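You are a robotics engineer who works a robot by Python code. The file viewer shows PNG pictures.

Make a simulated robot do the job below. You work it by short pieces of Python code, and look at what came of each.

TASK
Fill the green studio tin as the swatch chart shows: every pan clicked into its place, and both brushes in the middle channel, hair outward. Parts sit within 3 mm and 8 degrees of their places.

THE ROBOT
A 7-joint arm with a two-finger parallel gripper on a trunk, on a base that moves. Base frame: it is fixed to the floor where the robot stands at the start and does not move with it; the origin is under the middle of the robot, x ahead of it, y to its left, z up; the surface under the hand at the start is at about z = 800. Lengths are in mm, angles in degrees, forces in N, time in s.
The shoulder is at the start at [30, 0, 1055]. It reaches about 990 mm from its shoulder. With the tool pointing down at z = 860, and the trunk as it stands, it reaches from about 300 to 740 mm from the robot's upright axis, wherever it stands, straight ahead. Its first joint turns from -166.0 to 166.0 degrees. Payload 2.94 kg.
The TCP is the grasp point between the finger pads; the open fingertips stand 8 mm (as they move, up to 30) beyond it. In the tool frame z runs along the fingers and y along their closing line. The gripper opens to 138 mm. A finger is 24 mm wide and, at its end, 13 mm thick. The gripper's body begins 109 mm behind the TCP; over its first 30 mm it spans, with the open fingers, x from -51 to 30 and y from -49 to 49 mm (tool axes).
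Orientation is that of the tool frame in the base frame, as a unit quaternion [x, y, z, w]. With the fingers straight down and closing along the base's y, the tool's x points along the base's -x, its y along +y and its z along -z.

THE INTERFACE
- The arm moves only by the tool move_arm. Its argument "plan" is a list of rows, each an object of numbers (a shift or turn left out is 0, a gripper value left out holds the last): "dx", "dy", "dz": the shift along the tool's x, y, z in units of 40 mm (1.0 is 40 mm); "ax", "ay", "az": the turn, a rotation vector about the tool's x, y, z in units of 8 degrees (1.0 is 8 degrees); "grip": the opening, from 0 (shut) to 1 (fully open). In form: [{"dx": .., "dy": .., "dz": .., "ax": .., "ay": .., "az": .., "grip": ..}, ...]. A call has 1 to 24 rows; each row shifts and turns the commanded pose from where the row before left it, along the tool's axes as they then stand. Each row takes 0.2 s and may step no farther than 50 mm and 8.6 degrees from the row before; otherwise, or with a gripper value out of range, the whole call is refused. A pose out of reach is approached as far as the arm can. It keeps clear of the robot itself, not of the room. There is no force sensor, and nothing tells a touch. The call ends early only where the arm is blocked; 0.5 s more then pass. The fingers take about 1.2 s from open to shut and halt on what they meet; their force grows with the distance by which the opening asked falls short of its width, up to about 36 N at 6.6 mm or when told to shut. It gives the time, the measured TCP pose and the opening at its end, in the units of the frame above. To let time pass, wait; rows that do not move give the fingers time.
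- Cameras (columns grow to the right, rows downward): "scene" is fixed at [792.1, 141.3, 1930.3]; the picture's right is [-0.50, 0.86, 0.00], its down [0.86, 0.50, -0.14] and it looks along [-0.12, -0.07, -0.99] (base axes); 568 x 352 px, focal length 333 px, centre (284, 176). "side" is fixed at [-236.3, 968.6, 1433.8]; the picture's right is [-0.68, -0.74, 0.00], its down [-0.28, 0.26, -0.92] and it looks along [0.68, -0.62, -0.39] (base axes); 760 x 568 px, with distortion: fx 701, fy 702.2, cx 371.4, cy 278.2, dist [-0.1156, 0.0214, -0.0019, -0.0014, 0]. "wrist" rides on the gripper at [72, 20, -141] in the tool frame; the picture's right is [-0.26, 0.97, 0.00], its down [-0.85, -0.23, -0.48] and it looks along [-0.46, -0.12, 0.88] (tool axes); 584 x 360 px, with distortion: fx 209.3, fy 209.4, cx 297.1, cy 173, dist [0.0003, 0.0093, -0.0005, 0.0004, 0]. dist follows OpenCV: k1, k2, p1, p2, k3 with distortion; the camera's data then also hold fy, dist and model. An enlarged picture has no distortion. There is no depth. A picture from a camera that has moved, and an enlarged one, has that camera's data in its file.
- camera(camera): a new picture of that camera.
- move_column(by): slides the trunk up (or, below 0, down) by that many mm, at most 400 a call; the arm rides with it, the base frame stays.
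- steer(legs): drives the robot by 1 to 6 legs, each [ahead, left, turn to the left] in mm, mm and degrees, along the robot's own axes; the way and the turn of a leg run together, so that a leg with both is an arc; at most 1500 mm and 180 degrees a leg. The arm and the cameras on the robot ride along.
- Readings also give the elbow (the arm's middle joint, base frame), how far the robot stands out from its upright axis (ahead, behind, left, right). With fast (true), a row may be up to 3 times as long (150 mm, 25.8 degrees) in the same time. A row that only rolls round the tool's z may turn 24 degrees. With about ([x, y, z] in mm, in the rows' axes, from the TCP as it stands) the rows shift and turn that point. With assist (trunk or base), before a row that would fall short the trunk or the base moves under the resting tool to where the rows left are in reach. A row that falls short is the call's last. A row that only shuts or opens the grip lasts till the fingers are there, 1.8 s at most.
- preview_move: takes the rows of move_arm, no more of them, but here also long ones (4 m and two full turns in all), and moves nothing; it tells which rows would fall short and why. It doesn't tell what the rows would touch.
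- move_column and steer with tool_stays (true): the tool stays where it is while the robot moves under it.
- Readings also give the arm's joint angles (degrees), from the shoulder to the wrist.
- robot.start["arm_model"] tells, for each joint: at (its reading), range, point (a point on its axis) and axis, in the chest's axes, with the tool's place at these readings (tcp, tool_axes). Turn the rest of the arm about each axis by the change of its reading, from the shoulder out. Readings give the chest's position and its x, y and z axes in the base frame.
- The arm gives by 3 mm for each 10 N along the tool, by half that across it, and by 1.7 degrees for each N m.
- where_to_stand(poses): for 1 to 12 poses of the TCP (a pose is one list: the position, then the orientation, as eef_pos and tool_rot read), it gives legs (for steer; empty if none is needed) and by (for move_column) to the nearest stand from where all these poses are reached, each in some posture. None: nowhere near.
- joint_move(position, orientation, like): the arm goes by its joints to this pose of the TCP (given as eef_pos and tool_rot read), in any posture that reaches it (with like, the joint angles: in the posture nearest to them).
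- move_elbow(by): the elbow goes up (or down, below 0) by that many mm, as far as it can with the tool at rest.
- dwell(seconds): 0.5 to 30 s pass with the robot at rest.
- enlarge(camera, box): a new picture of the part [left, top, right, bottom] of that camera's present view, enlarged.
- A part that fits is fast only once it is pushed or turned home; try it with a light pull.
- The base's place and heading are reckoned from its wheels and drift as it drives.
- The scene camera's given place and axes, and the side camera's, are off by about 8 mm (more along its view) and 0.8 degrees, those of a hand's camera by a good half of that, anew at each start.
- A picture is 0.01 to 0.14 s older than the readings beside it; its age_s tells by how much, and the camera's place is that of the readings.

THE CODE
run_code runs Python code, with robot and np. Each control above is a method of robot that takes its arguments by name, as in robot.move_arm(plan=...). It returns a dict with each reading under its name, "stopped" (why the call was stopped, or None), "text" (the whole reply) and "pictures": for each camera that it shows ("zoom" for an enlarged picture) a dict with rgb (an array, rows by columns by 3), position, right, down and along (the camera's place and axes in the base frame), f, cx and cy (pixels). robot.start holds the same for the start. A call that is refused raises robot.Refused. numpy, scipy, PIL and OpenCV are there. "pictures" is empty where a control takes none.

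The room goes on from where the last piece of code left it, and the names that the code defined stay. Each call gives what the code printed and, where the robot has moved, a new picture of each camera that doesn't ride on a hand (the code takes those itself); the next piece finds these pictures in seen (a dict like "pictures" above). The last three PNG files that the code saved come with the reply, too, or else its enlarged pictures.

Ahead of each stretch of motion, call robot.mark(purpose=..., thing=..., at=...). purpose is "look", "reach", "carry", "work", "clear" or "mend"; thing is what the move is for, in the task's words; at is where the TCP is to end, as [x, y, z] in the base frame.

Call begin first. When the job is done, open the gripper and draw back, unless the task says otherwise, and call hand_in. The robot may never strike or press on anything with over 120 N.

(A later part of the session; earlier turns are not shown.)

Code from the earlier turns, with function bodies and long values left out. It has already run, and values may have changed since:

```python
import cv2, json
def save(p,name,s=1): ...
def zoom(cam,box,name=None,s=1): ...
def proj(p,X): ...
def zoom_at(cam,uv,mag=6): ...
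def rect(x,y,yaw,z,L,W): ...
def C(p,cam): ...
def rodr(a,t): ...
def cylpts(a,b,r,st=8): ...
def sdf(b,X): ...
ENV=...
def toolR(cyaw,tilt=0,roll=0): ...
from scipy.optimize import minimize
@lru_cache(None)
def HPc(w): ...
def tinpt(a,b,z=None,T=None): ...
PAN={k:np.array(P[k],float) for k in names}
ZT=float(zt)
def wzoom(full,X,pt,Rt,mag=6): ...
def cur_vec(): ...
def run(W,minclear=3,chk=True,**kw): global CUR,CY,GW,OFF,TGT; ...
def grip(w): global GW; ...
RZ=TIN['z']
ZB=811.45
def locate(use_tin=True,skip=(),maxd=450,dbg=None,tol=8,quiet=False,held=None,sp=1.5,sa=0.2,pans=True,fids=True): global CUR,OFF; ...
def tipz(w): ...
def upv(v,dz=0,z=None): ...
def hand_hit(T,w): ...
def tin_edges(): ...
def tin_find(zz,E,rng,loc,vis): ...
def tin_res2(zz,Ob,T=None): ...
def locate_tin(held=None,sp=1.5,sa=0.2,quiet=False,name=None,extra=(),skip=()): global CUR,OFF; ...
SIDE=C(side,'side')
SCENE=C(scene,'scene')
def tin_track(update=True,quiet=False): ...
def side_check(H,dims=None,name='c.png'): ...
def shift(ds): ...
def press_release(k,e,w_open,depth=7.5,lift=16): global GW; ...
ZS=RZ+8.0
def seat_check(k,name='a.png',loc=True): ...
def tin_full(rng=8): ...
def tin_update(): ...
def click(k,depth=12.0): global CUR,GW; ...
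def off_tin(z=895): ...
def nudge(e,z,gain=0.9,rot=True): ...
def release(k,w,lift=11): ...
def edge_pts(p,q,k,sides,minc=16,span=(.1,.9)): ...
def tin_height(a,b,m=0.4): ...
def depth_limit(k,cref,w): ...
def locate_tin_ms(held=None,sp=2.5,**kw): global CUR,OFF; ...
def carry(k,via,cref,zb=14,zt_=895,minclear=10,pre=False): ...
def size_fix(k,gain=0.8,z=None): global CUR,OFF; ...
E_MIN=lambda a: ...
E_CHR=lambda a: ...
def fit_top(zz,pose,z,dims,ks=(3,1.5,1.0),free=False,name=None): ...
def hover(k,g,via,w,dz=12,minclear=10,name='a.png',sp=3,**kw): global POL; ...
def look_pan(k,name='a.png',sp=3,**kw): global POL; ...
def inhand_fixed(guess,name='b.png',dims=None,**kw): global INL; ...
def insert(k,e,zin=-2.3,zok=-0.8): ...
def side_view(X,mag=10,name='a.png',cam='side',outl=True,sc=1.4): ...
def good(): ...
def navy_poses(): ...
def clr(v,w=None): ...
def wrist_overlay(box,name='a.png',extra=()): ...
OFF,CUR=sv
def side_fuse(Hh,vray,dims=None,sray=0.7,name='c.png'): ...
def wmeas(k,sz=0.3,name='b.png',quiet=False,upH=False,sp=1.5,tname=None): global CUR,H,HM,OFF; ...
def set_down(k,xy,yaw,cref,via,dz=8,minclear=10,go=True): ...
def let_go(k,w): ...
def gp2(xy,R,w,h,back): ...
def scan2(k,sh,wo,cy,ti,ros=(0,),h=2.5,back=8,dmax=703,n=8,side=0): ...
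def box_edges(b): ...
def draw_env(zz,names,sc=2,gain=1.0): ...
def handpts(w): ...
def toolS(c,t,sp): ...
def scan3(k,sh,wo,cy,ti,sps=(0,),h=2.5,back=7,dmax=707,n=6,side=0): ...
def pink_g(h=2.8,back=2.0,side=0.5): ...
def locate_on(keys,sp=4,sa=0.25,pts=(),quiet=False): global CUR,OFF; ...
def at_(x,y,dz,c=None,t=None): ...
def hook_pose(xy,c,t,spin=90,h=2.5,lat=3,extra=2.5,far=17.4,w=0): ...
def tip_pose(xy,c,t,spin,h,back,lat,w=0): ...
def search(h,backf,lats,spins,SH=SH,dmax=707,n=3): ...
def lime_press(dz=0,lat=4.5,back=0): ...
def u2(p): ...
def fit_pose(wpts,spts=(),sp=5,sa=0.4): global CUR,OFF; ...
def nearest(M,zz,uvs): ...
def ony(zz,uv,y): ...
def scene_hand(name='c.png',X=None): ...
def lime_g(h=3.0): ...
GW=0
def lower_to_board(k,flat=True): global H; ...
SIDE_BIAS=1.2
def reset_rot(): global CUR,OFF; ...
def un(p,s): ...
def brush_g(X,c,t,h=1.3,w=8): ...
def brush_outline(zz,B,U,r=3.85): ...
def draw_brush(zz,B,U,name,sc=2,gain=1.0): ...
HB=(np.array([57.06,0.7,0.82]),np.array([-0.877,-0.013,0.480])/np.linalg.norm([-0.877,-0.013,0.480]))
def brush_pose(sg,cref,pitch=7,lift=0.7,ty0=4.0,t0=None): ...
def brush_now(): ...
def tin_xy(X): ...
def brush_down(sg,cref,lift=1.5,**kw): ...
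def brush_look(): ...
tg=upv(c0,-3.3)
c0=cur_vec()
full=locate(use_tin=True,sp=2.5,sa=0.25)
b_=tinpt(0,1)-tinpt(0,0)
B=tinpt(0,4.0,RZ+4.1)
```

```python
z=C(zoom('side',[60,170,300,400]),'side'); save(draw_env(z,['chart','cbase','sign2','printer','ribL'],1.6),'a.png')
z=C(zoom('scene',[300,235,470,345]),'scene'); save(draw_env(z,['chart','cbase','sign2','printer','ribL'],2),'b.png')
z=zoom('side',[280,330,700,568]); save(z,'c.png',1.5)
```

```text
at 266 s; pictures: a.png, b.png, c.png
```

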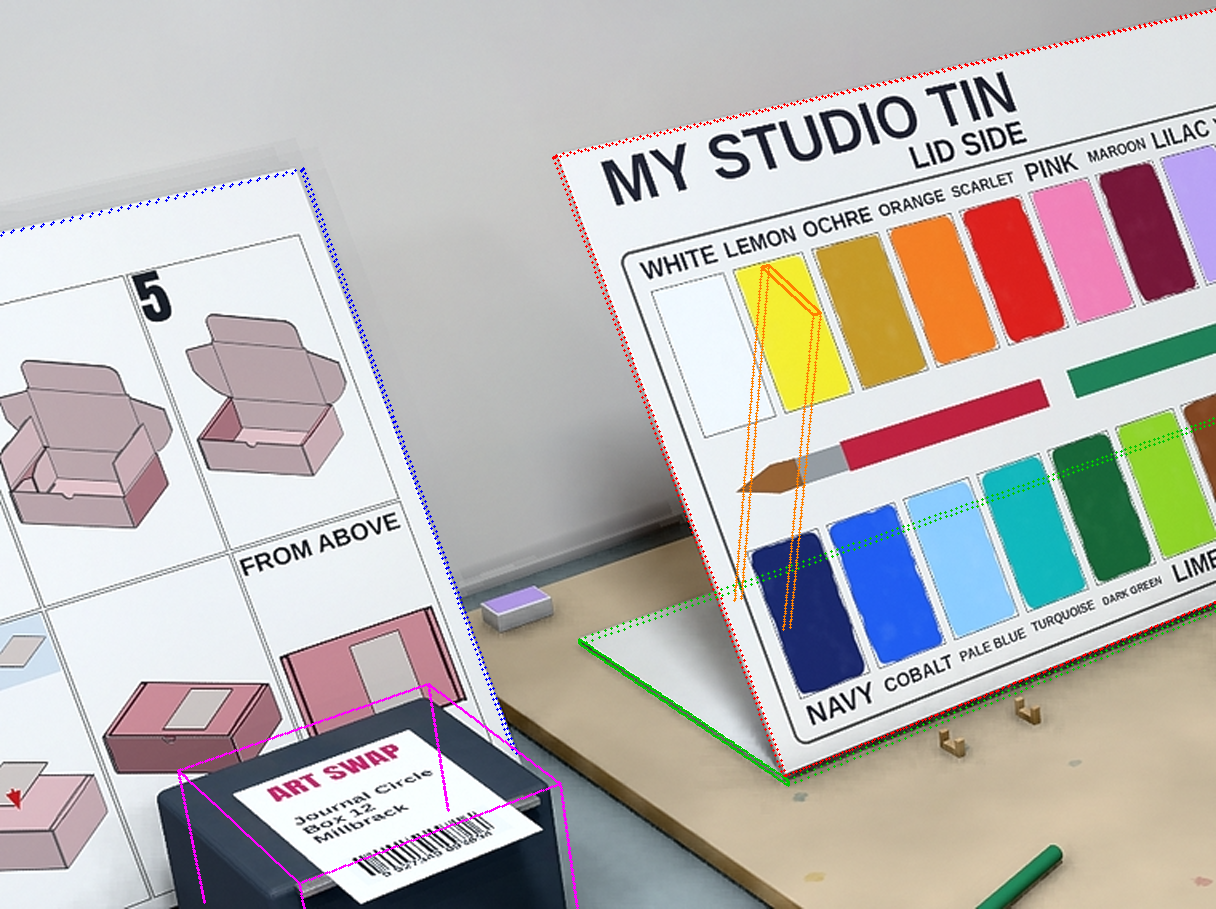

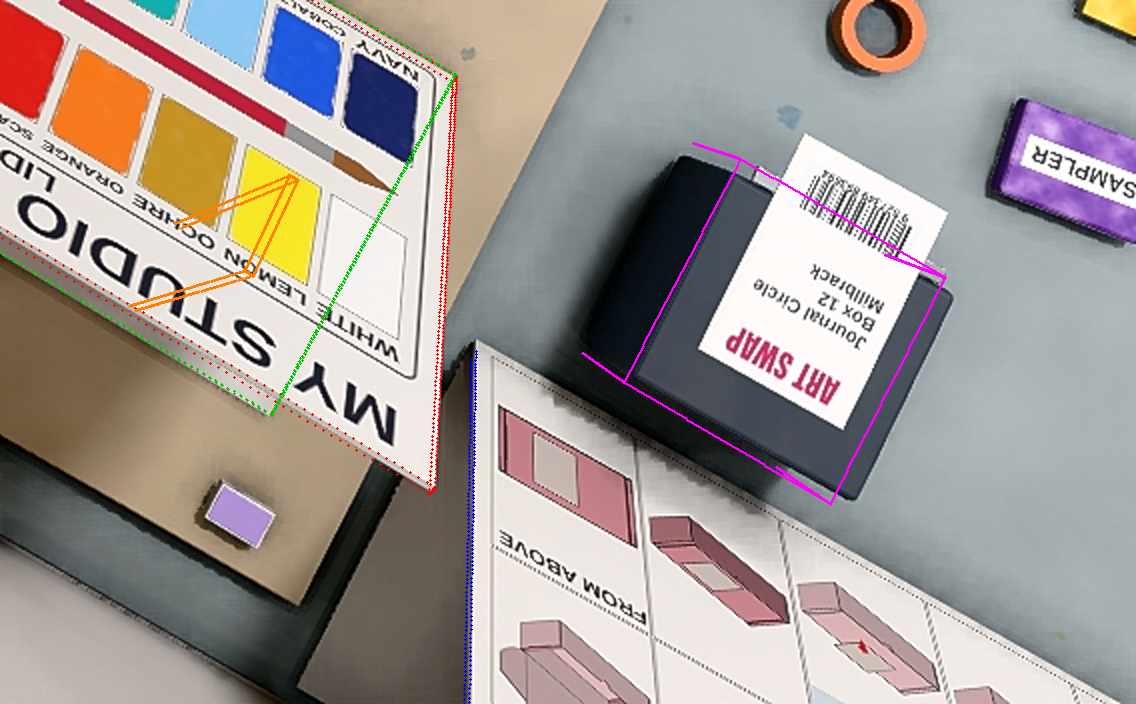

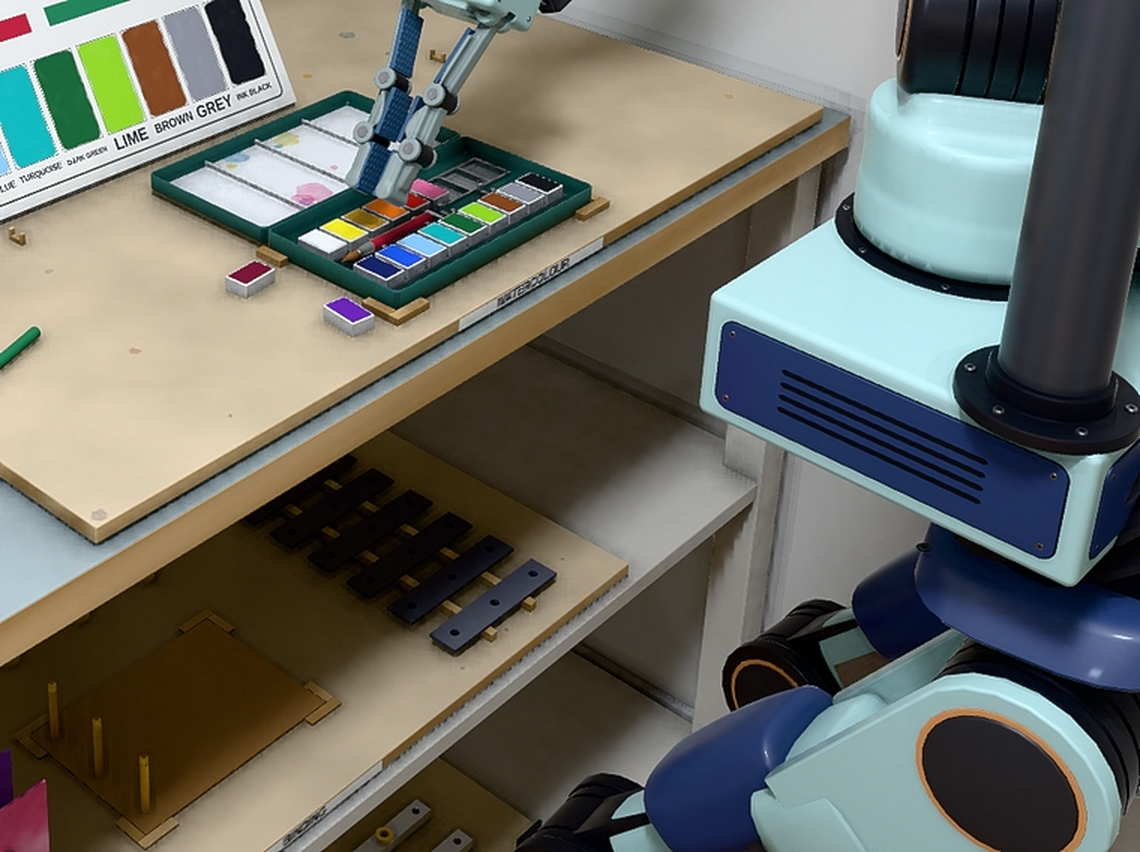

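```python
import time
EB=[ENV[n_] for n_ in ('chart','sign2','printer','wallB','ribL')]; EN=('chart','sign2','printer','wallB','ribL')
WC=cylpts((0,-34,0),(0,34,0),33); FC=cylpts((20,0,0),(330,0,0),40,14)
def arm_approx(p,R,sh):
    wr=p-272*R[:,2]; d=np.linalg.norm(sh-wr); u=(sh-wr)/d; up=np.array([0,0,1.])-u*u[2]; up/=np.linalg.norm(up)
    el=(wr+sh)/2+up*np.sqrt(max(0,356.6**2-(d/2)**2)); f=(el-wr)/np.linalg.norm(el-wr); a=np.cross(f,R[:,2]); a/=np.linalg.norm(a)
    M=np.c_[f,a,np.cross(f,a)]; return np.vstack([WC,FC])@M.T+wr,d
def cl_all(p,R,w,ysh=None,zsh=1055):
    wr=p-272*R[:,2]; sh=np.array([156,wr[1]+15 if ysh is None else ysh,zsh]); A,d=arm_approx(p,R,sh); P=HPc(w); X=np.vstack([P@R.T+p,A])
    c=[sdf(b,X).min() for b in EB]; return c,d
def lil_pose(c,t,s,w,h=3.0,ro=0,xy=None):
    R=toolR(c,t,ro); e=tipz(w); sx=12 if t<0 else -12; lows=[R@[sx,sy*(w/2+5),e] for sy in (1,-1)]; mid=(lows[0]+lows[1])/2
    y=R[:,1]*[1,1,0]; y/=np.linalg.norm(y); y*=np.sign(y[1]); xy=PAN['lilac'][:2] if xy is None else xy
    return np.r_[xy-s*y[:2]-mid[:2],ZB+h-min(l[2] for l in lows)],R
t0=time.time(); res=[]
for fam,sg in ((90,-1),(270,1)):
    for dc in range(-35,-4,5):
        for t in range(25,66,8):
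            for s in (0,12,24,36):
                w=int(43+2*s); p,R=lil_pose(fam+dc,sg*t,s,w); c,d=cl_all(p,R,w)
                if d>706 or (HPc(w)@R.T+p)[HPc(w)[:,2]<-60][:,2].min()<ZB+12: continue
                res.append((min(c),fam+dc,sg*t,s,d,np.round(c[:3],1),p))
res.sort(key=lambda a:-a[0]); print(time.time()-t0)
for fam in (90,270):
  for s in (0,12,24,36):
    for o in [o for o in res if o[3]==s and abs(o[1]-fam)<60][:2]: print('clear %.1f c %d t %d sweep %d d %.0f'%o[:5],o[5],o[6])
```

```text
2.2925286293029785
clear 0.2 c 75 t -33 sweep 0 d 669 [ 1.8  0.2 40.1] [967.85 435.92 846.29]
clear -0.0 c 75 t -41 sweep 0 d 635 [-0.   1.  24.8] [963.63 437.06 845.09]
clear 0.5 c 70 t -33 sweep 12 d 670 [ 0.5  4.2 39.3] [964.64 424.92 845.11]
clear 0.1 c 70 t -57 sweep 12 d 587 [0.2 0.1 7. ] [953.37 429.02 840.18]
clear 1.1 c 65 t -57 sweep 24 d 592 [1.7 1.1 2.5] [950.73 418.65 838.17]
clear 0.7 c 60 t -33 sweep 24 d 675 [ 6.7  0.7 36.2] [958.89 415.29 842.01]
clear -0.4 c 55 t -33 sweep 36 d 676 [ 6.3  4.6 36.7] [953.28 404.84 836.63]
clear -0.8 c 55 t -41 sweep 36 d 649 [ 5.8 -0.8 14.2] [950.75 406.61 836.4 ]
clear 0.2 c 255 t 33 sweep 0 d 669 [ 2.   0.2 89.3] [967.85 435.92 846.29]
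clear -0.0 c 255 t 41 sweep 0 d 635 [-0.   1.  72.1] [963.63 437.06 845.09]
clear 0.5 c 250 t 33 sweep 12 d 670 [ 0.5  4.2 90.1] [964.64 424.92 845.11]
clear 0.0 c 250 t 41 sweep 12 d 637 [ 0.   4.  72.2] [960.68 426.36 844.03]
clear 0.7 c 240 t 33 sweep 24 d 675 [ 6.7  0.7 84.9] [958.89 415.29 842.01]
clear 0.1 c 245 t 41 sweep 24 d 640 [ 0.1  5.1 71.7] [957.16 415.65 841.25]
clear -0.4 c 235 t 33 sweep 36 d 676 [ 6.3  4.6 84.3] [953.28 404.84 836.63]
clear -0.8 c 235 t 41 sweep 36 d 649 [ 5.8 -0.8 62.9] [950.75 406.61 836.4 ]
at 266 s; pictures: none, as the robot has not moved
```

```python
import inspect
a=robot.camera(camera='scene'); b=robot.camera(camera='side')
from PIL import Image
Image.fromarray(a['pictures']['scene']['rgb']).resize((1136,704),Image.LANCZOS).save('s1.png')
Image.fromarray(b['pictures']['side']['rgb']).resize((1140,852),Image.LANCZOS).save('s2.png')
```

```text
at 266 s; pictures: s1.png, s2.png
```

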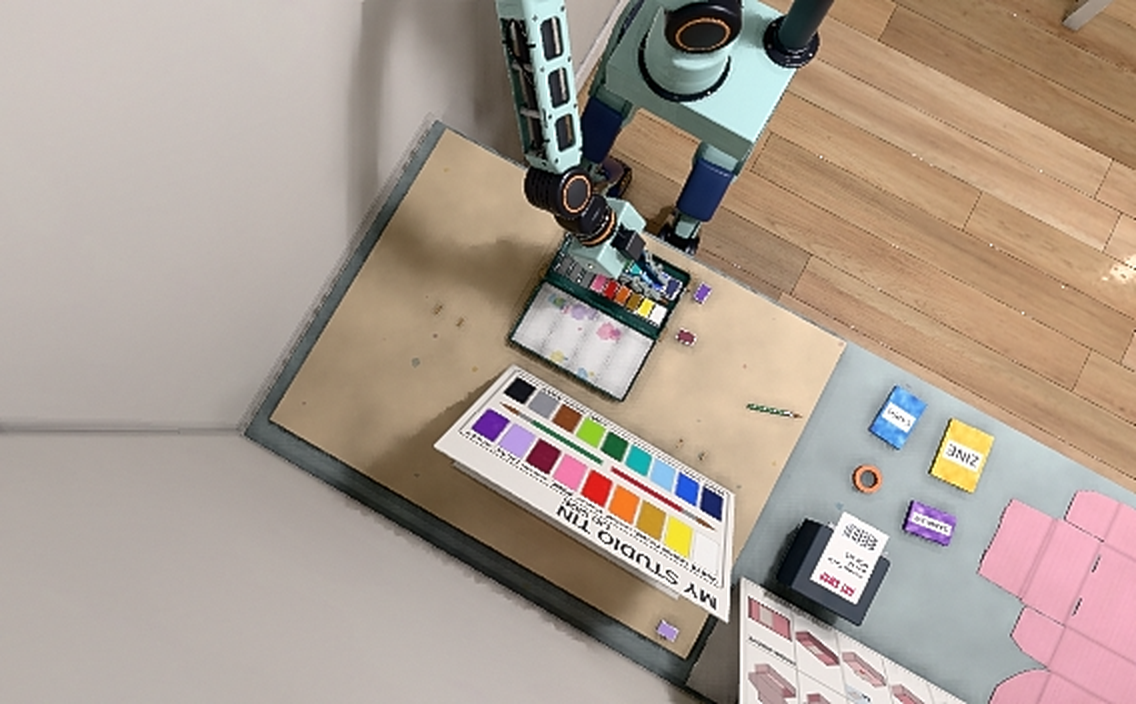

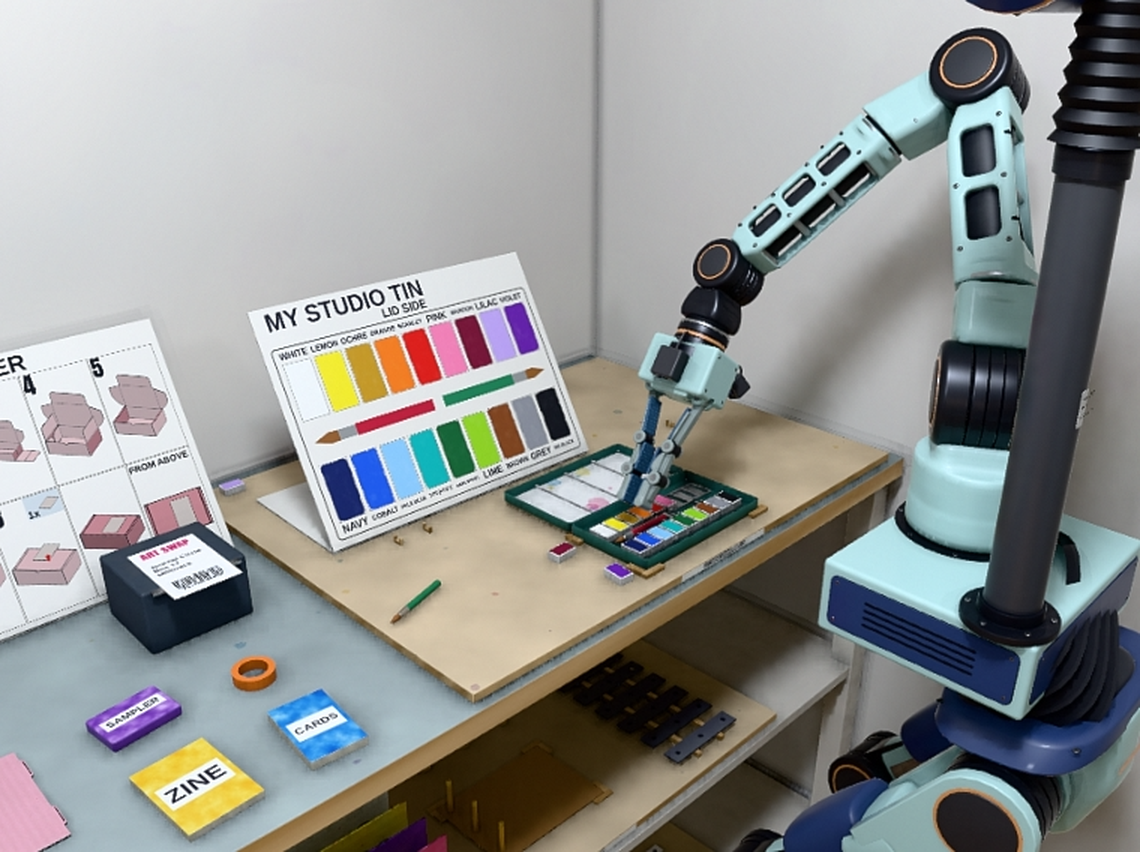

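```python
print(WC.shape,FC.shape, WC.min(0),WC.max(0),FC.min(0),FC.max(0))
z1=robot.enlarge(camera='scene',box=[300,260,400,345])['pictures']['zoom']
z2=robot.enlarge(camera='side',box=[90,190,270,380])['pictures']['zoom']
Image.fromarray(z1['rgb']).save('a.png'); Image.fromarray(z2['rgb']).save('b.png')
```

```text
(277, 3) (427, 3) [-32.93 -34.   -33.  ] [32.93 34.   32.74] [ 20.   -39.83 -39.32] [330.    39.83  40.  ]
at 266 s; pictures: a.png, b.png
```

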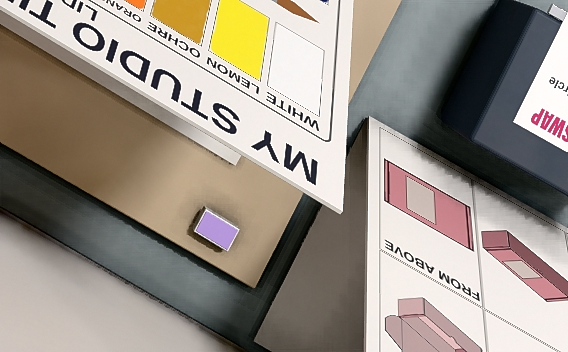

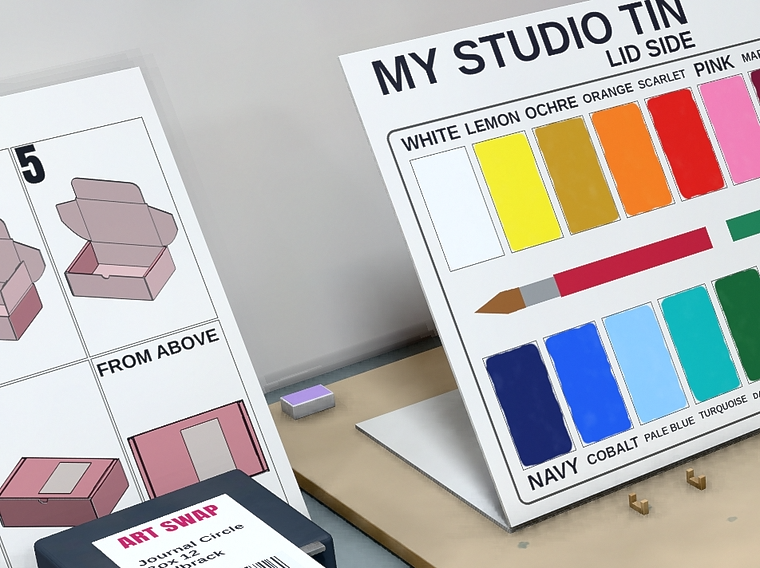

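```python
import time
print(len(HPc(0)))
OB=['chart','sign2','printer','ribL','wallB']
def wristpts(p,R):
    wr=p-272*R[:,2]; return wr
def cl2(p,R,w,sh=np.array([167,250,1055.]),det=False):
    A,d=arm_approx(p,R,sh) if np.linalg.norm(p-272*R[:,2]-sh)<712 else arm_approx(p,R,np.array([160,(p-272*R[:,2])[1],1070.]))
    X=np.vstack([HPc(w)@R.T+p,A]); c=[sdf(ENV[k],X).min() for k in OB]
    return (c,d) if det else min(c)-max(0,d-705)
t0=time.time()
xy=PAN['lilac'][:2]
for spin in (0,180,90,-90):
    best=[]
    for t in range(25,66,5):
        row=[]
        for c in range(66,93,2):
            # toolS(c,t): which sign of t leans the wrist toward the robot?
            p,R=tip_pose(xy,c,-t,spin,11.1,0,0)
            row.append((cl2(p,R,0),c))
        b=max(row); best.append('%d:%.0f(c%d)'%(t,b[0],b[1]))
    print(spin,best,'tool z',R[:,2],'x',R[:,0])
print(time.time()-t0)
```

```text
4546
0 ['25:-1(c74)', '30:-1(c80)', '35:0(c74)', '40:1(c74)', '45:1(c74)', '50:3(c72)', '55:3(c72)', '60:3(c74)', '65:4(c74)'] tool z [ 0.91  0.03 -0.42] x [-0.42 -0.01 -0.91]
180 ['25:-1(c74)', '30:-1(c78)', '35:0(c74)', '40:1(c74)', '45:1(c74)', '50:3(c72)', '55:1(c72)', '60:-0(c72)', '65:1(c72)'] tool z [ 0.91  0.03 -0.42] x [0.42 0.01 0.91]
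90 ['25:-2(c74)', '30:-2(c84)', '35:-1(c80)', '40:4(c76)', '45:3(c78)', '50:4(c68)', '55:8(c66)', '60:10(c68)', '65:9(c68)'] tool z [ 0.91  0.03 -0.42] x [-0.03  1.   -0.  ]
-90 ['25:-1(c78)', '30:-2(c80)', '35:-2(c92)', '40:-2(c70)', '45:-2(c66)', '50:-2(c78)', '55:-1(c72)', '60:-1(c90)', '65:-1(c66)'] tool z [ 0.91  0.03 -0.42] x [ 0.03 -1.   -0.  ]
3.083914279937744
at 266 s; pictures: none, as the robot has not moved
```

```python
def det(p,R,w,sh=np.array([167,250,1055.])):
    if np.linalg.norm(p-272*R[:,2]-sh)>=712: sh=np.array([160,(p-272*R[:,2])[1],1070.])
    A,d=arm_approx(p,R,sh); X=np.vstack([HPc(w)@R.T+p,A]); o=[]
    for k_ in OB[:4]:
        s=sdf(ENV[k_],X); i=np.argmin(s)
        if s[i]<45: o.append('%s %.1f at tool%s'%(k_,s[i],np.round(R.T@(X[i]-p)).astype(int)))
    return '; '.join(o)+' d=%.0f'%d
for spin,t,c in ((0,55,72),(90,60,68),(90,55,66),(90,60,76)):
    p,R=tip_pose(xy,c,-t,spin,11.1,0,0); print(spin,t,c,np.round(p),det(p,R,0))
def press_pose(pt,c,t,sp,w=0,h=11.1):
    R=toolS(c,-t,sp); e=tipz(w); C_=np.array([[sx*12,sy*(w/2+13),e] for sx in (1,-1) for sy in (1,-1)])@R.T; i=np.argmin(C_[:,2])
    return np.r_[pt,ZB+h]-C_[i],R
from scipy.optimize import differential_evolution
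res=[]
for sp in range(0,360,15):
    b=(-99,)
    for t in range(35,76,5):
        for c in range(56,90,2):
            p,R=press_pose(xy,c,t,sp); v=cl2(p,R,0)
            if v>b[0]: b=(v,c,t)
    p,R=press_pose(xy,b[1],b[2],sp); print(sp,np.round(b,1),det(p,R,0))
```

```text
0 55 72 [959. 439. 848.] chart 4.6 at tool[ -30  -49 -170]; sign2 3.6 at tool[ 11  35 -95]; printer 3.3 at tool[ 103   45 -176] d=637
90 60 68 [958. 441. 847.] chart 9.8 at tool[ -59   18 -163]; sign2 12.9 at tool[  30  -49 -109]; printer 20.9 at tool[  30  -49 -161] d=641
90 55 66 [960. 440. 849.] chart 11.8 at tool[ -59   18 -163]; sign2 7.6 at tool[ 103   45 -136]; printer 30.4 at tool[  30  -49 -156] d=655
90 60 76 [957. 438. 847.] chart -1.7 at tool[ -52   18 -170]; sign2 22.0 at tool[  30  -49 -109]; printer 41.7 at tool[  30  -49 -170] d=617
0 [ 5.6 70.  70. ] chart 5.6 at tool[ -30  -49 -161]; sign2 7.1 at tool[ 12  35 -95]; printer 7.7 at tool[ 103   45 -176] d=616
15 [ 3.4 78.  45. ] chart 3.4 at tool[   0  -49 -175]; sign2 4.1 at tool[ -15   49 -109]; printer 13.6 at tool[ 103   45 -136] d=656
30 [ 2.5 76.  45. ] chart 2.5 at tool[ -15  -49 -175]; sign2 3.9 at tool[   5   49 -109]; printer 21.8 at tool[ 103    5 -136] d=659
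45 [ 5.2 70.  55. ] chart 5.2 at tool[ -59  -16 -170]; sign2 5.6 at tool[  30   49 -109]; printer 15.2 at tool[ 103    5 -160] d=645
60 [ 8.5 66.  65. ] chart 14.2 at tool[ -59  -16 -155]; sign2 8.5 at tool[ 11  35 -95]; printer 11.7 at tool[ 103    5 -176] d=640
75 [11.8 66.  65. ] chart 11.8 at tool[ -59  -16 -155]; sign2 12.9 at tool[ 103    5 -136]; printer 24.7 at tool[  30  -44 -175] d=636
90 [ 8.9 64.  60. ] chart 8.9 at tool[ -59   18 -155]; sign2 11.5 at tool[ 103    5 -136]; printer 20.8 at tool[  30  -49 -166] d=645
105 [ 6.4 74.  70. ] chart 6.4 at tool[ -59   18 -170]; sign2 6.5 at tool[ 12 -35 -95]; printer 11.1 at tool[  30  -49 -175] d=617
120 [ 4.8 74.  70. ] chart 5.1 at tool[ -59   18 -170]; sign2 4.8 at tool[ 11 -35 -95]; printer 10.8 at tool[  30  -49 -175] d=615
135 [ 3.6 72.  65. ] chart 4.4 at tool[ -30   49 -166]; sign2 3.6 at tool[ 12 -34 -92]; printer 27.5 at tool[  10  -49 -161] d=622
150 [ 3.8 70.  60. ] chart 3.9 at tool[ -30   49 -166]; sign2 3.8 at tool[ 11 -35 -95]; printer 33.4 at tool[ -30  -49 -170] d=632
165 [ 6.9 70.  65. ] chart 7.6 at tool[ -30   49 -166]; sign2 6.9 at tool[ 11 -35 -95]; printer 20.8 at tool[ -30  -49 -175] d=622
180 [ 2.4 68.  70. ] chart 2.4 at tool[ 103   45 -144]; sign2 3.2 at tool[-12 -35 -95]; printer 6.8 at tool[ -30  -49 -175] d=623
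195 [ 3.4 78.  45. ] chart 3.4 at tool[   0   49 -175]; sign2 4.1 at tool[  15  -49 -109] d=656
210 [ 2.5 76.  45. ] chart 2.5 at tool[  15   49 -175]; sign2 3.9 at tool[  -5  -49 -109]; ribL 36.4 at tool[ 103   45 -168] d=659
225 [ 0. 78. 40.] chart 0.2 at tool[  35   14 -200]; sign2 0.0 at tool[ -30  -49 -109]; ribL 16.0 at tool[ 103   45 -176] d=670
240 [ 3.3 72.  35. ] chart 3.3 at tool[  35   14 -200]; sign2 6.3 at tool[ -30  -49 -128]; ribL 5.6 at tool[ 103   45 -144] d=695
255 [-1.1 64.  55. ] chart -1.1 at tool[  81    5 -160]; sign2 5.5 at tool[ -30  -49 -109]; printer 36.9 at tool[ -30   49 -156]; ribL 43.1 at tool[ 103    5 -136] d=656
270 [-1. 66. 50.] chart -1.0 at tool[  88   45 -152]; sign2 16.5 at tool[ -30   15 -109]; ribL 38.0 at tool[ 103    5 -136] d=656
285 [-0.2 80.  75. ] chart -0.2 at tool[ 103    5 -176]; sign2 11.4 at tool[ -30   49 -109]; printer 16.8 at tool[ -59   18 -163] d=597
300 [ 4.7 76.  75. ] chart 4.7 at tool[ 103    5 -176]; sign2 7.3 at tool[-11  35 -95]; printer 13.1 at tool[ -30   49 -175] d=607
315 [ 3.6 72.  65. ] chart 4.4 at tool[  30  -49 -166]; sign2 3.6 at tool[-12  34 -92]; printer 27.5 at tool[ -10   49 -161] d=622
330 [ 3.8 70.  60. ] chart 3.9 at tool[  30  -49 -166]; sign2 3.8 at tool[-11  35 -95]; printer 33.4 at tool[  30   49 -170] d=632
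345 [ 6.9 70.  65. ] chart 7.6 at tool[  30  -49 -166]; sign2 6.9 at tool[-11  35 -95]; printer 20.8 at tool[  30   49 -175] d=622
at 266 s; pictures: none, as the robot has not moved
```

```python
OB=['chart','sign2','printer','ribL']
def Rdir(az,t,sp): return rodr([0,0,1],np.radians(az))@rodr([0,1,0],np.radians(-t))@np.diag([-1.,1,-1])@rodr([0,0,1],np.radians(sp))
SHX=165
def best_sh(wr): 
    return np.array([SHX,wr[1]+30,np.clip(wr[2],1000,1200)])
def cl3(p,R,w,det_=False):
    wr=p-272*R[:,2]; sh=best_sh(wr); d=np.linalg.norm(wr-sh)
    if d>711: sh=wr+(sh-wr)*711/d
    A,_=arm_approx(p,R,sh); X=np.vstack([HPc(int(w))@R.T+p,A])
    if det_:
        o=[]
        for k_ in OB:
            s=sdf(ENV[k_],X); i=np.argmin(s)
            if s[i]<45: o.append('%s %.1f at %s'%(k_,s[i],np.round(R.T@(X[i]-p)).astype(int)))
        return '; '.join(o)+' d=%.0f'%d
    return min(sdf(ENV[k_],X).min() for k_ in OB)-max(0,d-703)
def press2(pt,az,t,sp,w=0,h=11.1):
    R=Rdir(az,t,sp); e=tipz(w); C_=np.array([[sx*12,sy*(w/2+k_),e] for sx in (1,-1) for sy in (1,-1) for k_ in (0,13)])@R.T; i=np.argmin(C_[:,2])
    return np.r_[pt,ZB+h]-C_[i],R
print(Rdir(-10,30,0)[:,2])
t0=time.time(); out=[]
for sp0 in (0,60,90,180,240,270,300):
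    for t0_ in (25,60):
        f=lambda v:-cl3(*press2(xy+[-3,-5],v[0],v[1],v[2]),0)
        r=minimize(f,[-24,t0_,sp0],method='Nelder-Mead',options=dict(maxfev=220,initial_simplex=np.array([-24,t0_,sp0])+np.vstack([np.zeros(3),np.diag([-8,5,14])])))
        p,R=press2(xy+[-3,-5],*r.x); print(sp0,t0_,np.round(r.x,1),'%.1f'%-r.fun,cl3(p,R,0,True))
print(time.time()-t0)
```

```text
[ 0.49 -0.09 -0.87]
0 25 [-22.4  26.1  -1.1] -0.8 chart -0.8 at [ -23  -30 -227]; sign2 10.2 at [  30   49 -109] d=690
0 60 [-13.4  61.4   0. ] 3.6 chart 3.6 at [ -30  -49 -166]; sign2 3.6 at [ 12  33 -88]; printer 10.9 at [ 103   45 -176] d=560
60 25 [-22.3  42.1  62.7] 7.0 chart 7.0 at [ -59  -16 -170]; sign2 7.0 at [ 103   45 -136] d=631
60 60 [-24.7  68.2  65.9] 10.8 chart 11.0 at [ -59  -16 -155]; sign2 10.8 at [ 103    5 -136]; printer 10.9 at [  96    5 -176] d=560
90 25 [-30.1  26.4  87.2] -1.3 chart 5.0 at [ -35   14 -218]; sign2 -1.3 at [ 103   29 -176] d=696
90 60 [-25.3  68.3  77.9] 11.7 chart 11.7 at [ -59    4 -155]; sign2 11.7 at [ 103    5 -136]; printer 22.2 at [  29  -25 -200] d=559
180 25 [-29.4  25.9 162.5] 5.7 chart 5.7 at [   4   38 -218]; sign2 5.7 at [ -20  -49 -114] d=700
180 60 [-22.7  63.1 169. ] 9.9 chart 9.9 at [ -10   49 -161]; sign2 9.9 at [-11 -35 -95]; printer 22.8 at [ -30  -49 -166] d=563
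240 25 [-25.5  28.9 236.8] 7.2 chart 7.2 at [  35   14 -209]; sign2 7.2 at [ -30  -49 -147]; ribL 14.3 at [ 103   45 -160] d=689
240 60 [-33.   60.9 241. ] -1.4 chart -1.4 at [ 103    5 -144]; sign2 -1.4 at [ -30  -49 -109]; printer 17.3 at [ -30   49 -175] d=592
270 25 [-27.7  27.  264.1] -1.5 chart -1.5 at [  74   45 -168]; sign2 -0.6 at [ -59   -2 -133]; ribL 12.7 at [ 103    5 -136] d=693
270 60 [-23.7  55.8 288.7] 0.5 chart 0.5 at [ 103    5 -152]; sign2 2.3 at [-11  35 -95]; printer 37.3 at [ -15   49 -156] d=591
300 25 [-20.7  33.  302.9] -0.7 chart -0.7 at [ 103   37 -152]; sign2 -0.7 at [ -30   44 -109] d=669
300 60 [-21.2  58.7 313.2] 4.9 chart 4.9 at [  30  -49 -161]; sign2 4.9 at [-11  35 -95]; printer 39.3 at [   5   49 -156] d=577
10.3913733959198
at 266 s; pictures: none, as the robot has not moved
```

```python
def press3(pt,az,t,sp,w,side,h=11.1):
    R=Rdir(az,t,sp); e=tipz(w); C_=np.array([[sx*12,side*(w/2+k_),e] for sx in (1,-1) for k_ in (0,13)])@R.T; i=np.argmin(C_[:,2])
    return np.r_[pt,ZB+h]-C_[i],R
def fp(v):
    az,t,sp,w=v; w=int(round(w/4)*4); p,R=press3(np.array([971,427.]),az,t,sp,w,SIDE)
    X=HPc(w)[::3]@R.T+p; low=X[:,2].min()-ZB
    return -cl3(p,R,w)+3*max(0,5-low)
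t0=time.time()
for SIDE in (1,-1):
  for lo in (0,180):
    r=differential_evolution(fp,[(-70,0),(18,80),(lo,lo+180),(0,136)],popsize=12,maxiter=45,seed=1,polish=False,tol=1e-3)
    v=r.x; w=int(round(v[3]/4)*4); p,R=press3(np.array([971,427.]),*v[:3],w,SIDE); print(SIDE,np.round(v,1),'%.1f'%-r.fun,np.round(p),cl3(p,R,w,True),time.time()-t0)
```

```text
1 [-31.6  47.8   5.6  36.8] 4.2 [948. 419. 850.] chart 4.2 at [ -30  -49 -161]; sign2 4.2 at [   0   49 -109]; printer 4.2 at [ 103   29 -152] d=612 10.401152610778809
1 [-52.7  38.  308.2 128.3] 10.0 [968. 368. 875.] chart 10.0 at [  16  -34 -200]; sign2 10.7 at [ -30   49 -161]; ribL 42.5 at [  30  -49 -109] d=702 19.584830284118652
-1 [-23.6  74.5  70.4  73.3] 14.2 [960. 437. 878.] chart 14.2 at [ -59  -16 -148]; sign2 14.2 at [ 12  51 -76]; printer 24.9 at [  30  -39 -175] d=558 28.077597618103027
-1 [-11.6  37.4 330.8  21.4] 6.3 [961. 444. 849.] chart 6.3 at [   8  -37 -200]; sign2 6.3 at [-11  38 -95] d=635 35.864664793014526
at 266 s; pictures: none, as the robot has not moved
```

```python
def grasp3(pc,az,t,sp,w,h=2.5,fw=3):
    """low edge of the finger ends lies fw beyond the pan's centre along the approach"""
    R=Rdir(az,t,sp); e=tipz(w); sx=-12 if R[2,0]>0 else 12
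    C_=np.array([[sx,sy*(w/2+k_),e] for sy in (1,-1) for k_ in (0,13)])@R.T; mid=R@[sx,0,e]; f=np.array([np.cos(np.radians(az)),np.sin(np.radians(az)),0])
    p=np.r_[pc,0]+fw*f-mid; p[2]=ZB+h-C_[:,2].min(); return p,R
t0=time.time()
for y in (415,405,395,385):
  for x in (950,970):
    s=[]
    for sp0 in (177,0):
      for t_ in (30,55):
        def f(v):
            sp=np.clip(v[2],sp0-3-(0 if sp0 else 3),sp0+6); return -cl3(*grasp3(np.array([x,y]),v[0],v[1],sp,42),42)
        r=minimize(f,[-30,t_,sp0],method='Nelder-Mead',options=dict(maxfev=110,initial_simplex=np.array([-30,t_,sp0])+np.vstack([np.zeros(3),np.diag([-8,5,-3])])))
        s.append('%.1f (az%.0f t%.0f sp%.0f)'%(-r.fun,r.x[0],r.x[1],np.clip(r.x[2],sp0-3-(0 if sp0 else 3),sp0+6)))
    print(x,y,s)
print(time.time()-t0)
```

```text
950 415 ['3.3 (az-34 t32 sp174)', '3.5 (az-28 t57 sp174)', '3.6 (az-37 t24 sp2)', '4.1 (az-26 t58 sp-6)']
970 415 ['4.1 (az-26 t32 sp174)', '3.1 (az-23 t55 sp174)', '3.8 (az-28 t30 sp-6)', '2.3 (az-24 t46 sp-6)']
950 405 ['5.7 (az-41 t27 sp177)', '4.3 (az-33 t59 sp174)', '5.5 (az-42 t25 sp-1)', '3.3 (az-29 t57 sp-6)']
970 405 ['5.6 (az-32 t32 sp174)', '1.6 (az-27 t55 sp175)', '5.5 (az-31 t34 sp-6)', '2.1 (az-27 t55 sp-6)']
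950 395 ['6.6 (az-45 t30 sp175)', '1.4 (az-37 t56 sp177)', '7.3 (az-45 t29 sp-1)', '0.1 (az-32 t56 sp-2)']
970 395 ['6.6 (az-38 t32 sp177)', '7.1 (az-35 t36 sp174)', '6.4 (az-35 t36 sp-3)', '7.2 (az-35 t35 sp-6)']
950 385 ['8.5 (az-49 t31 sp180)', '0.3 (az-41 t53 sp175)', '-1.8 (az-30 t35 sp-0)', '-1.0 (az-31 t56 sp1)']
970 385 ['-0.9 (az-30 t30 sp176)', '8.3 (az-39 t38 sp174)', '7.8 (az-37 t41 sp1)', '8.3 (az-40 t36 sp-6)']
17.538926362991333
at 266 s; pictures: none, as the robot has not moved
```

```python
LP=rect(*PAN['lilac'],ZT,30,19)[:,:2]; print(LP)
def grasp4(az,t,sp,w,fw,gap=2.5,h=1.5):
    R=Rdir(az,t,sp); sx=-12 if R[2,0]>0 else 12; sy=np.sign(R[1,1]); n=R[:2,1]*sy; n/=np.linalg.norm(n); f=np.array([n[1],-n[0]])
    P_=R@[sx,sy*w/2,tipz(w)]           # low inner corner of the +y finger
    p=np.r_[n*((LP@n).max()+gap)+f*(LP.mean(0)@f+fw)-P_[:2],0]
    lows=[(R@[sx,s*(w_/2+k_),tipz(w_)])[2] for s in (1,-1) for k_ in (0,13) for w_ in (w,(w+30)/2,30)]
    p[2]=ZB+h-min(lows); hi=max((p+R@[sx,s*15,30])[2] for s in (1,-1))-ZB; hi2=(p+P_)[2]-ZB
    return p,R,hi,hi2,np.degrees(np.arctan2(n[1],n[0]))
ENV['cb']=ENV['cbase']
def fg(v,show=False):
    az,t,sp,w,fw=v; w=int(round(w/4)*4); p,R,hi,hi2,ca=grasp4(az,t,sp,w,fw)
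    c=min(cl3(p,R,w),cl3(p,R,30)); cb=sdf(ENV['cbase'],HPc(w)[:1500]@R.T+p).min()
    need=30*np.cos(np.radians(90-ca))+19*abs(np.sin(np.radians(90-ca)))+5
    if show: print(np.round(v,1),'clear %.1f hi %.1f %.1f ca %.0f cb %.1f'%(c,hi,hi2,ca,cb),np.round(p),cl3(p,R,w,True),'|',cl3(p,R,30,True))
    return -c+2*max(0,hi-6.5)+2*max(0,hi2-8)+max(0,90-ca-30)+max(0,need-w)
t0=time.time()
for lo in (160,-20):
  for tr in ((20,42),(42,72)):
    r=differential_evolution(fg,[(-55,-5),tr,(lo,lo+40),(40,124),(-2,10)],popsize=10,maxiter=40,seed=1,polish=False,tol=1e-3); fg(r.x,True)
ENV.pop('cb'); print(time.time()-t0)
```

```text
[[964.5  449.27]
 [964.51 419.27]
 [983.51 419.28]
 [983.5  449.28]]
[-35.4  34.2 169.8 110.7   8.9] clear 7.4 hi 6.4 7.9 ca 63 cb 19.4 [966. 401. 848.] chart 7.5 at [  12   36 -209]; sign2 7.4 at [ -30  -49 -123]; ribL 10.6 at [-14  80 -55] d=677 | chart 7.5 at [  12   36 -209]; sign2 7.4 at [ -30  -49 -123]; ribL 42.9 at [-14  39  -5] d=677
[-12.4  48.6 178.   42.8  10. ] clear 4.6 hi 2.9 1.8 ca 79 cb 31.6 [969. 433. 843.] chart 4.6 at [ -30   49 -175]; sign2 4.6 at [  15  -49 -109] d=605 | chart 4.6 at [ -30   49 -175]; sign2 4.6 at [  15  -49 -109] d=605
[-36.6  30.5  -9.9 109.9   8.6] clear 6.8 hi 5.7 7.6 ca 62 cb 17.3 [967. 403. 848.] chart 6.8 at [   0  -38 -209]; sign2 6.9 at [  30   49 -128]; ribL 12.1 at [ 14 -78 -18] d=691 | chart 6.8 at [   0  -38 -209]; sign2 6.9 at [  30   49 -128]; ribL 44.5 at [ 14 -39  -5] d=691
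[-11.5  49.5  -0.2  40.7   9.9] clear 5.0 hi 1.8 1.5 ca 79 cb 34.0 [969. 434. 842.] chart 5.0 at [  30  -49 -175]; sign2 5.0 at [ -15   49 -109]; printer 30.0 at [ 103   45 -176] d=602 | chart 5.0 at [  30  -49 -175]; sign2 5.0 at [ -15   49 -109]; printer 30.0 at [ 103   45 -176] d=602
68.0163676738739
at 266 s; pictures: none, as the robot has not moved
```

```python
t0=time.time()
for x,y in ((971,429),(950,438),(930,444),(900,446),(870,448),(840,450),(810,452),(780,452),(750,452)):
    s=[]
    for sp0 in (170,80):
        f=lambda v:-cl3(*press2(np.array([x,y]),*v),0)
        r=minimize(f,[-24,60,sp0],method='Nelder-Mead',options=dict(maxfev=130,initial_simplex=np.array([-24,60,sp0])+np.vstack([np.zeros(3),np.diag([-6,-8,-8])])))
        s.append('P %.1f (az%.0f t%.0f sp%.0f)'%(-r.fun,*r.x))
    for t_ in (30,55):
        def f(v):
            sp=np.clip(v[2],174,183); return -cl3(*grasp3(np.array([x,y+4]),v[0],v[1],sp,42),42)
        r=minimize(f,[-30,t_,177],method='Nelder-Mead',options=dict(maxfev=110,initial_simplex=np.array([-30,t_,177])+np.vstack([np.zeros(3),np.diag([-8,5,-3])])))
        s.append('G %.1f (az%.0f t%.0f)'%(-r.fun,r.x[0],r.x[1]))
    print(x,y,s)
print(time.time()-t0)
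```

```text
971 429 ['P 9.9 (az-23 t62 sp169)', 'P 11.6 (az-25 t69 sp78)', 'G -1.6 (az-33 t32)', 'G -1.9 (az-30 t55)']
950 438 ['P 12.9 (az-23 t61 sp168)', 'P 17.6 (az-30 t58 sp75)', 'G -1.3 (az-26 t34)', 'G -1.6 (az-30 t57)']
930 444 ['P 15.8 (az-26 t57 sp167)', 'P 20.6 (az-32 t53 sp73)', 'G -1.5 (az-32 t31)', 'G -1.8 (az-29 t54)']
900 446 ['P 19.4 (az-34 t49 sp158)', 'P 28.9 (az-27 t54 sp68)', 'G -1.2 (az-21 t34)', 'G 2.4 (az-14 t54)']
870 448 ['P 25.5 (az-37 t43 sp146)', 'P 35.9 (az-28 t49 sp66)', 'G -0.7 (az-28 t35)', 'G 0.1 (az-29 t56)']
840 450 ['P 35.2 (az-63 t42 sp180)', 'P 38.7 (az-49 t36 sp50)', 'G 12.2 (az-32 t49)', 'G 12.4 (az-31 t50)']
810 452 ['P 34.4 (az-35 t37 sp90)', 'P 22.4 (az-27 t61 sp77)', 'G 26.0 (az-88 t36)', 'G 13.0 (az-49 t36)']
780 452 ['P 32.9 (az-20 t106 sp90)', 'P 26.6 (az-46 t162 sp35)', 'G -1.3 (az-38 t28)', 'G 7.1 (az-57 t50)']
750 452 ['P 27.6 (az-34 t147 sp100)', 'P 27.6 (az-19 t147 sp0)', 'G -1.2 (az-36 t29)', 'G -0.2 (az-41 t58)']
21.783746480941772
at 266 s; pictures: none, as the robot has not moved
```

```python
def hand_boxes():
    return [((-30,30),(-49,49),(-175,-109)),((-59,-30),(-16,18),(-170,-133)),((30,103),(5,45),(-176,-136))]
def draw_hand(z,p,R,sc=2,col=(255,0,0),boxes=None):
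    im=cv2.resize(z['rgb'],None,fx=sc,fy=sc,interpolation=cv2.INTER_CUBIC)
    def ln(A):
        q=(proj(z,A@R.T+p)+.5)*sc-.5; cv2.polylines(im,[np.round(q*16).astype(np.int32)],False,col,1,cv2.LINE_AA,4)
    for bx in (boxes or hand_boxes()):
        V=np.array([[x,y,z_] for x in bx[0] for y in bx[1] for z_ in bx[2]],float)
        for i in range(8):
            for j in (1,2,4):
                if not i&j: ln(V[[i,i|j]])
    a=np.linspace(0,2*np.pi,40)
    for r_,z_ in ((33,-175),(33,-200),(38,-200),(38,-245)): ln(np.c_[r_*np.cos(a),r_*np.sin(a),np.full(40,z_)])
    return im
X=CUR[0]+CUR[1]@[0,0,-150]
zs=C(zoom_at('side',proj(SIDE if isinstance(SIDE,dict) else C(robot.camera(camera='side')['pictures']['side'],'side'),X)[0],4),'side')
zc=C(zoom_at('scene',proj(SCENE,X)[0],4.5),'scene')
save(draw_hand(zs,*CUR),'a.png'); save(draw_hand(zc,*CUR),'b.png'); save(cv2.resize(zs['rgb'],None,fx=2,fy=2,interpolation=cv2.INTER_CUBIC),'c.png')
print(SIDE_BIAS)
```

```text
1.2
at 266 s; pictures: a.png, b.png, c.png
```

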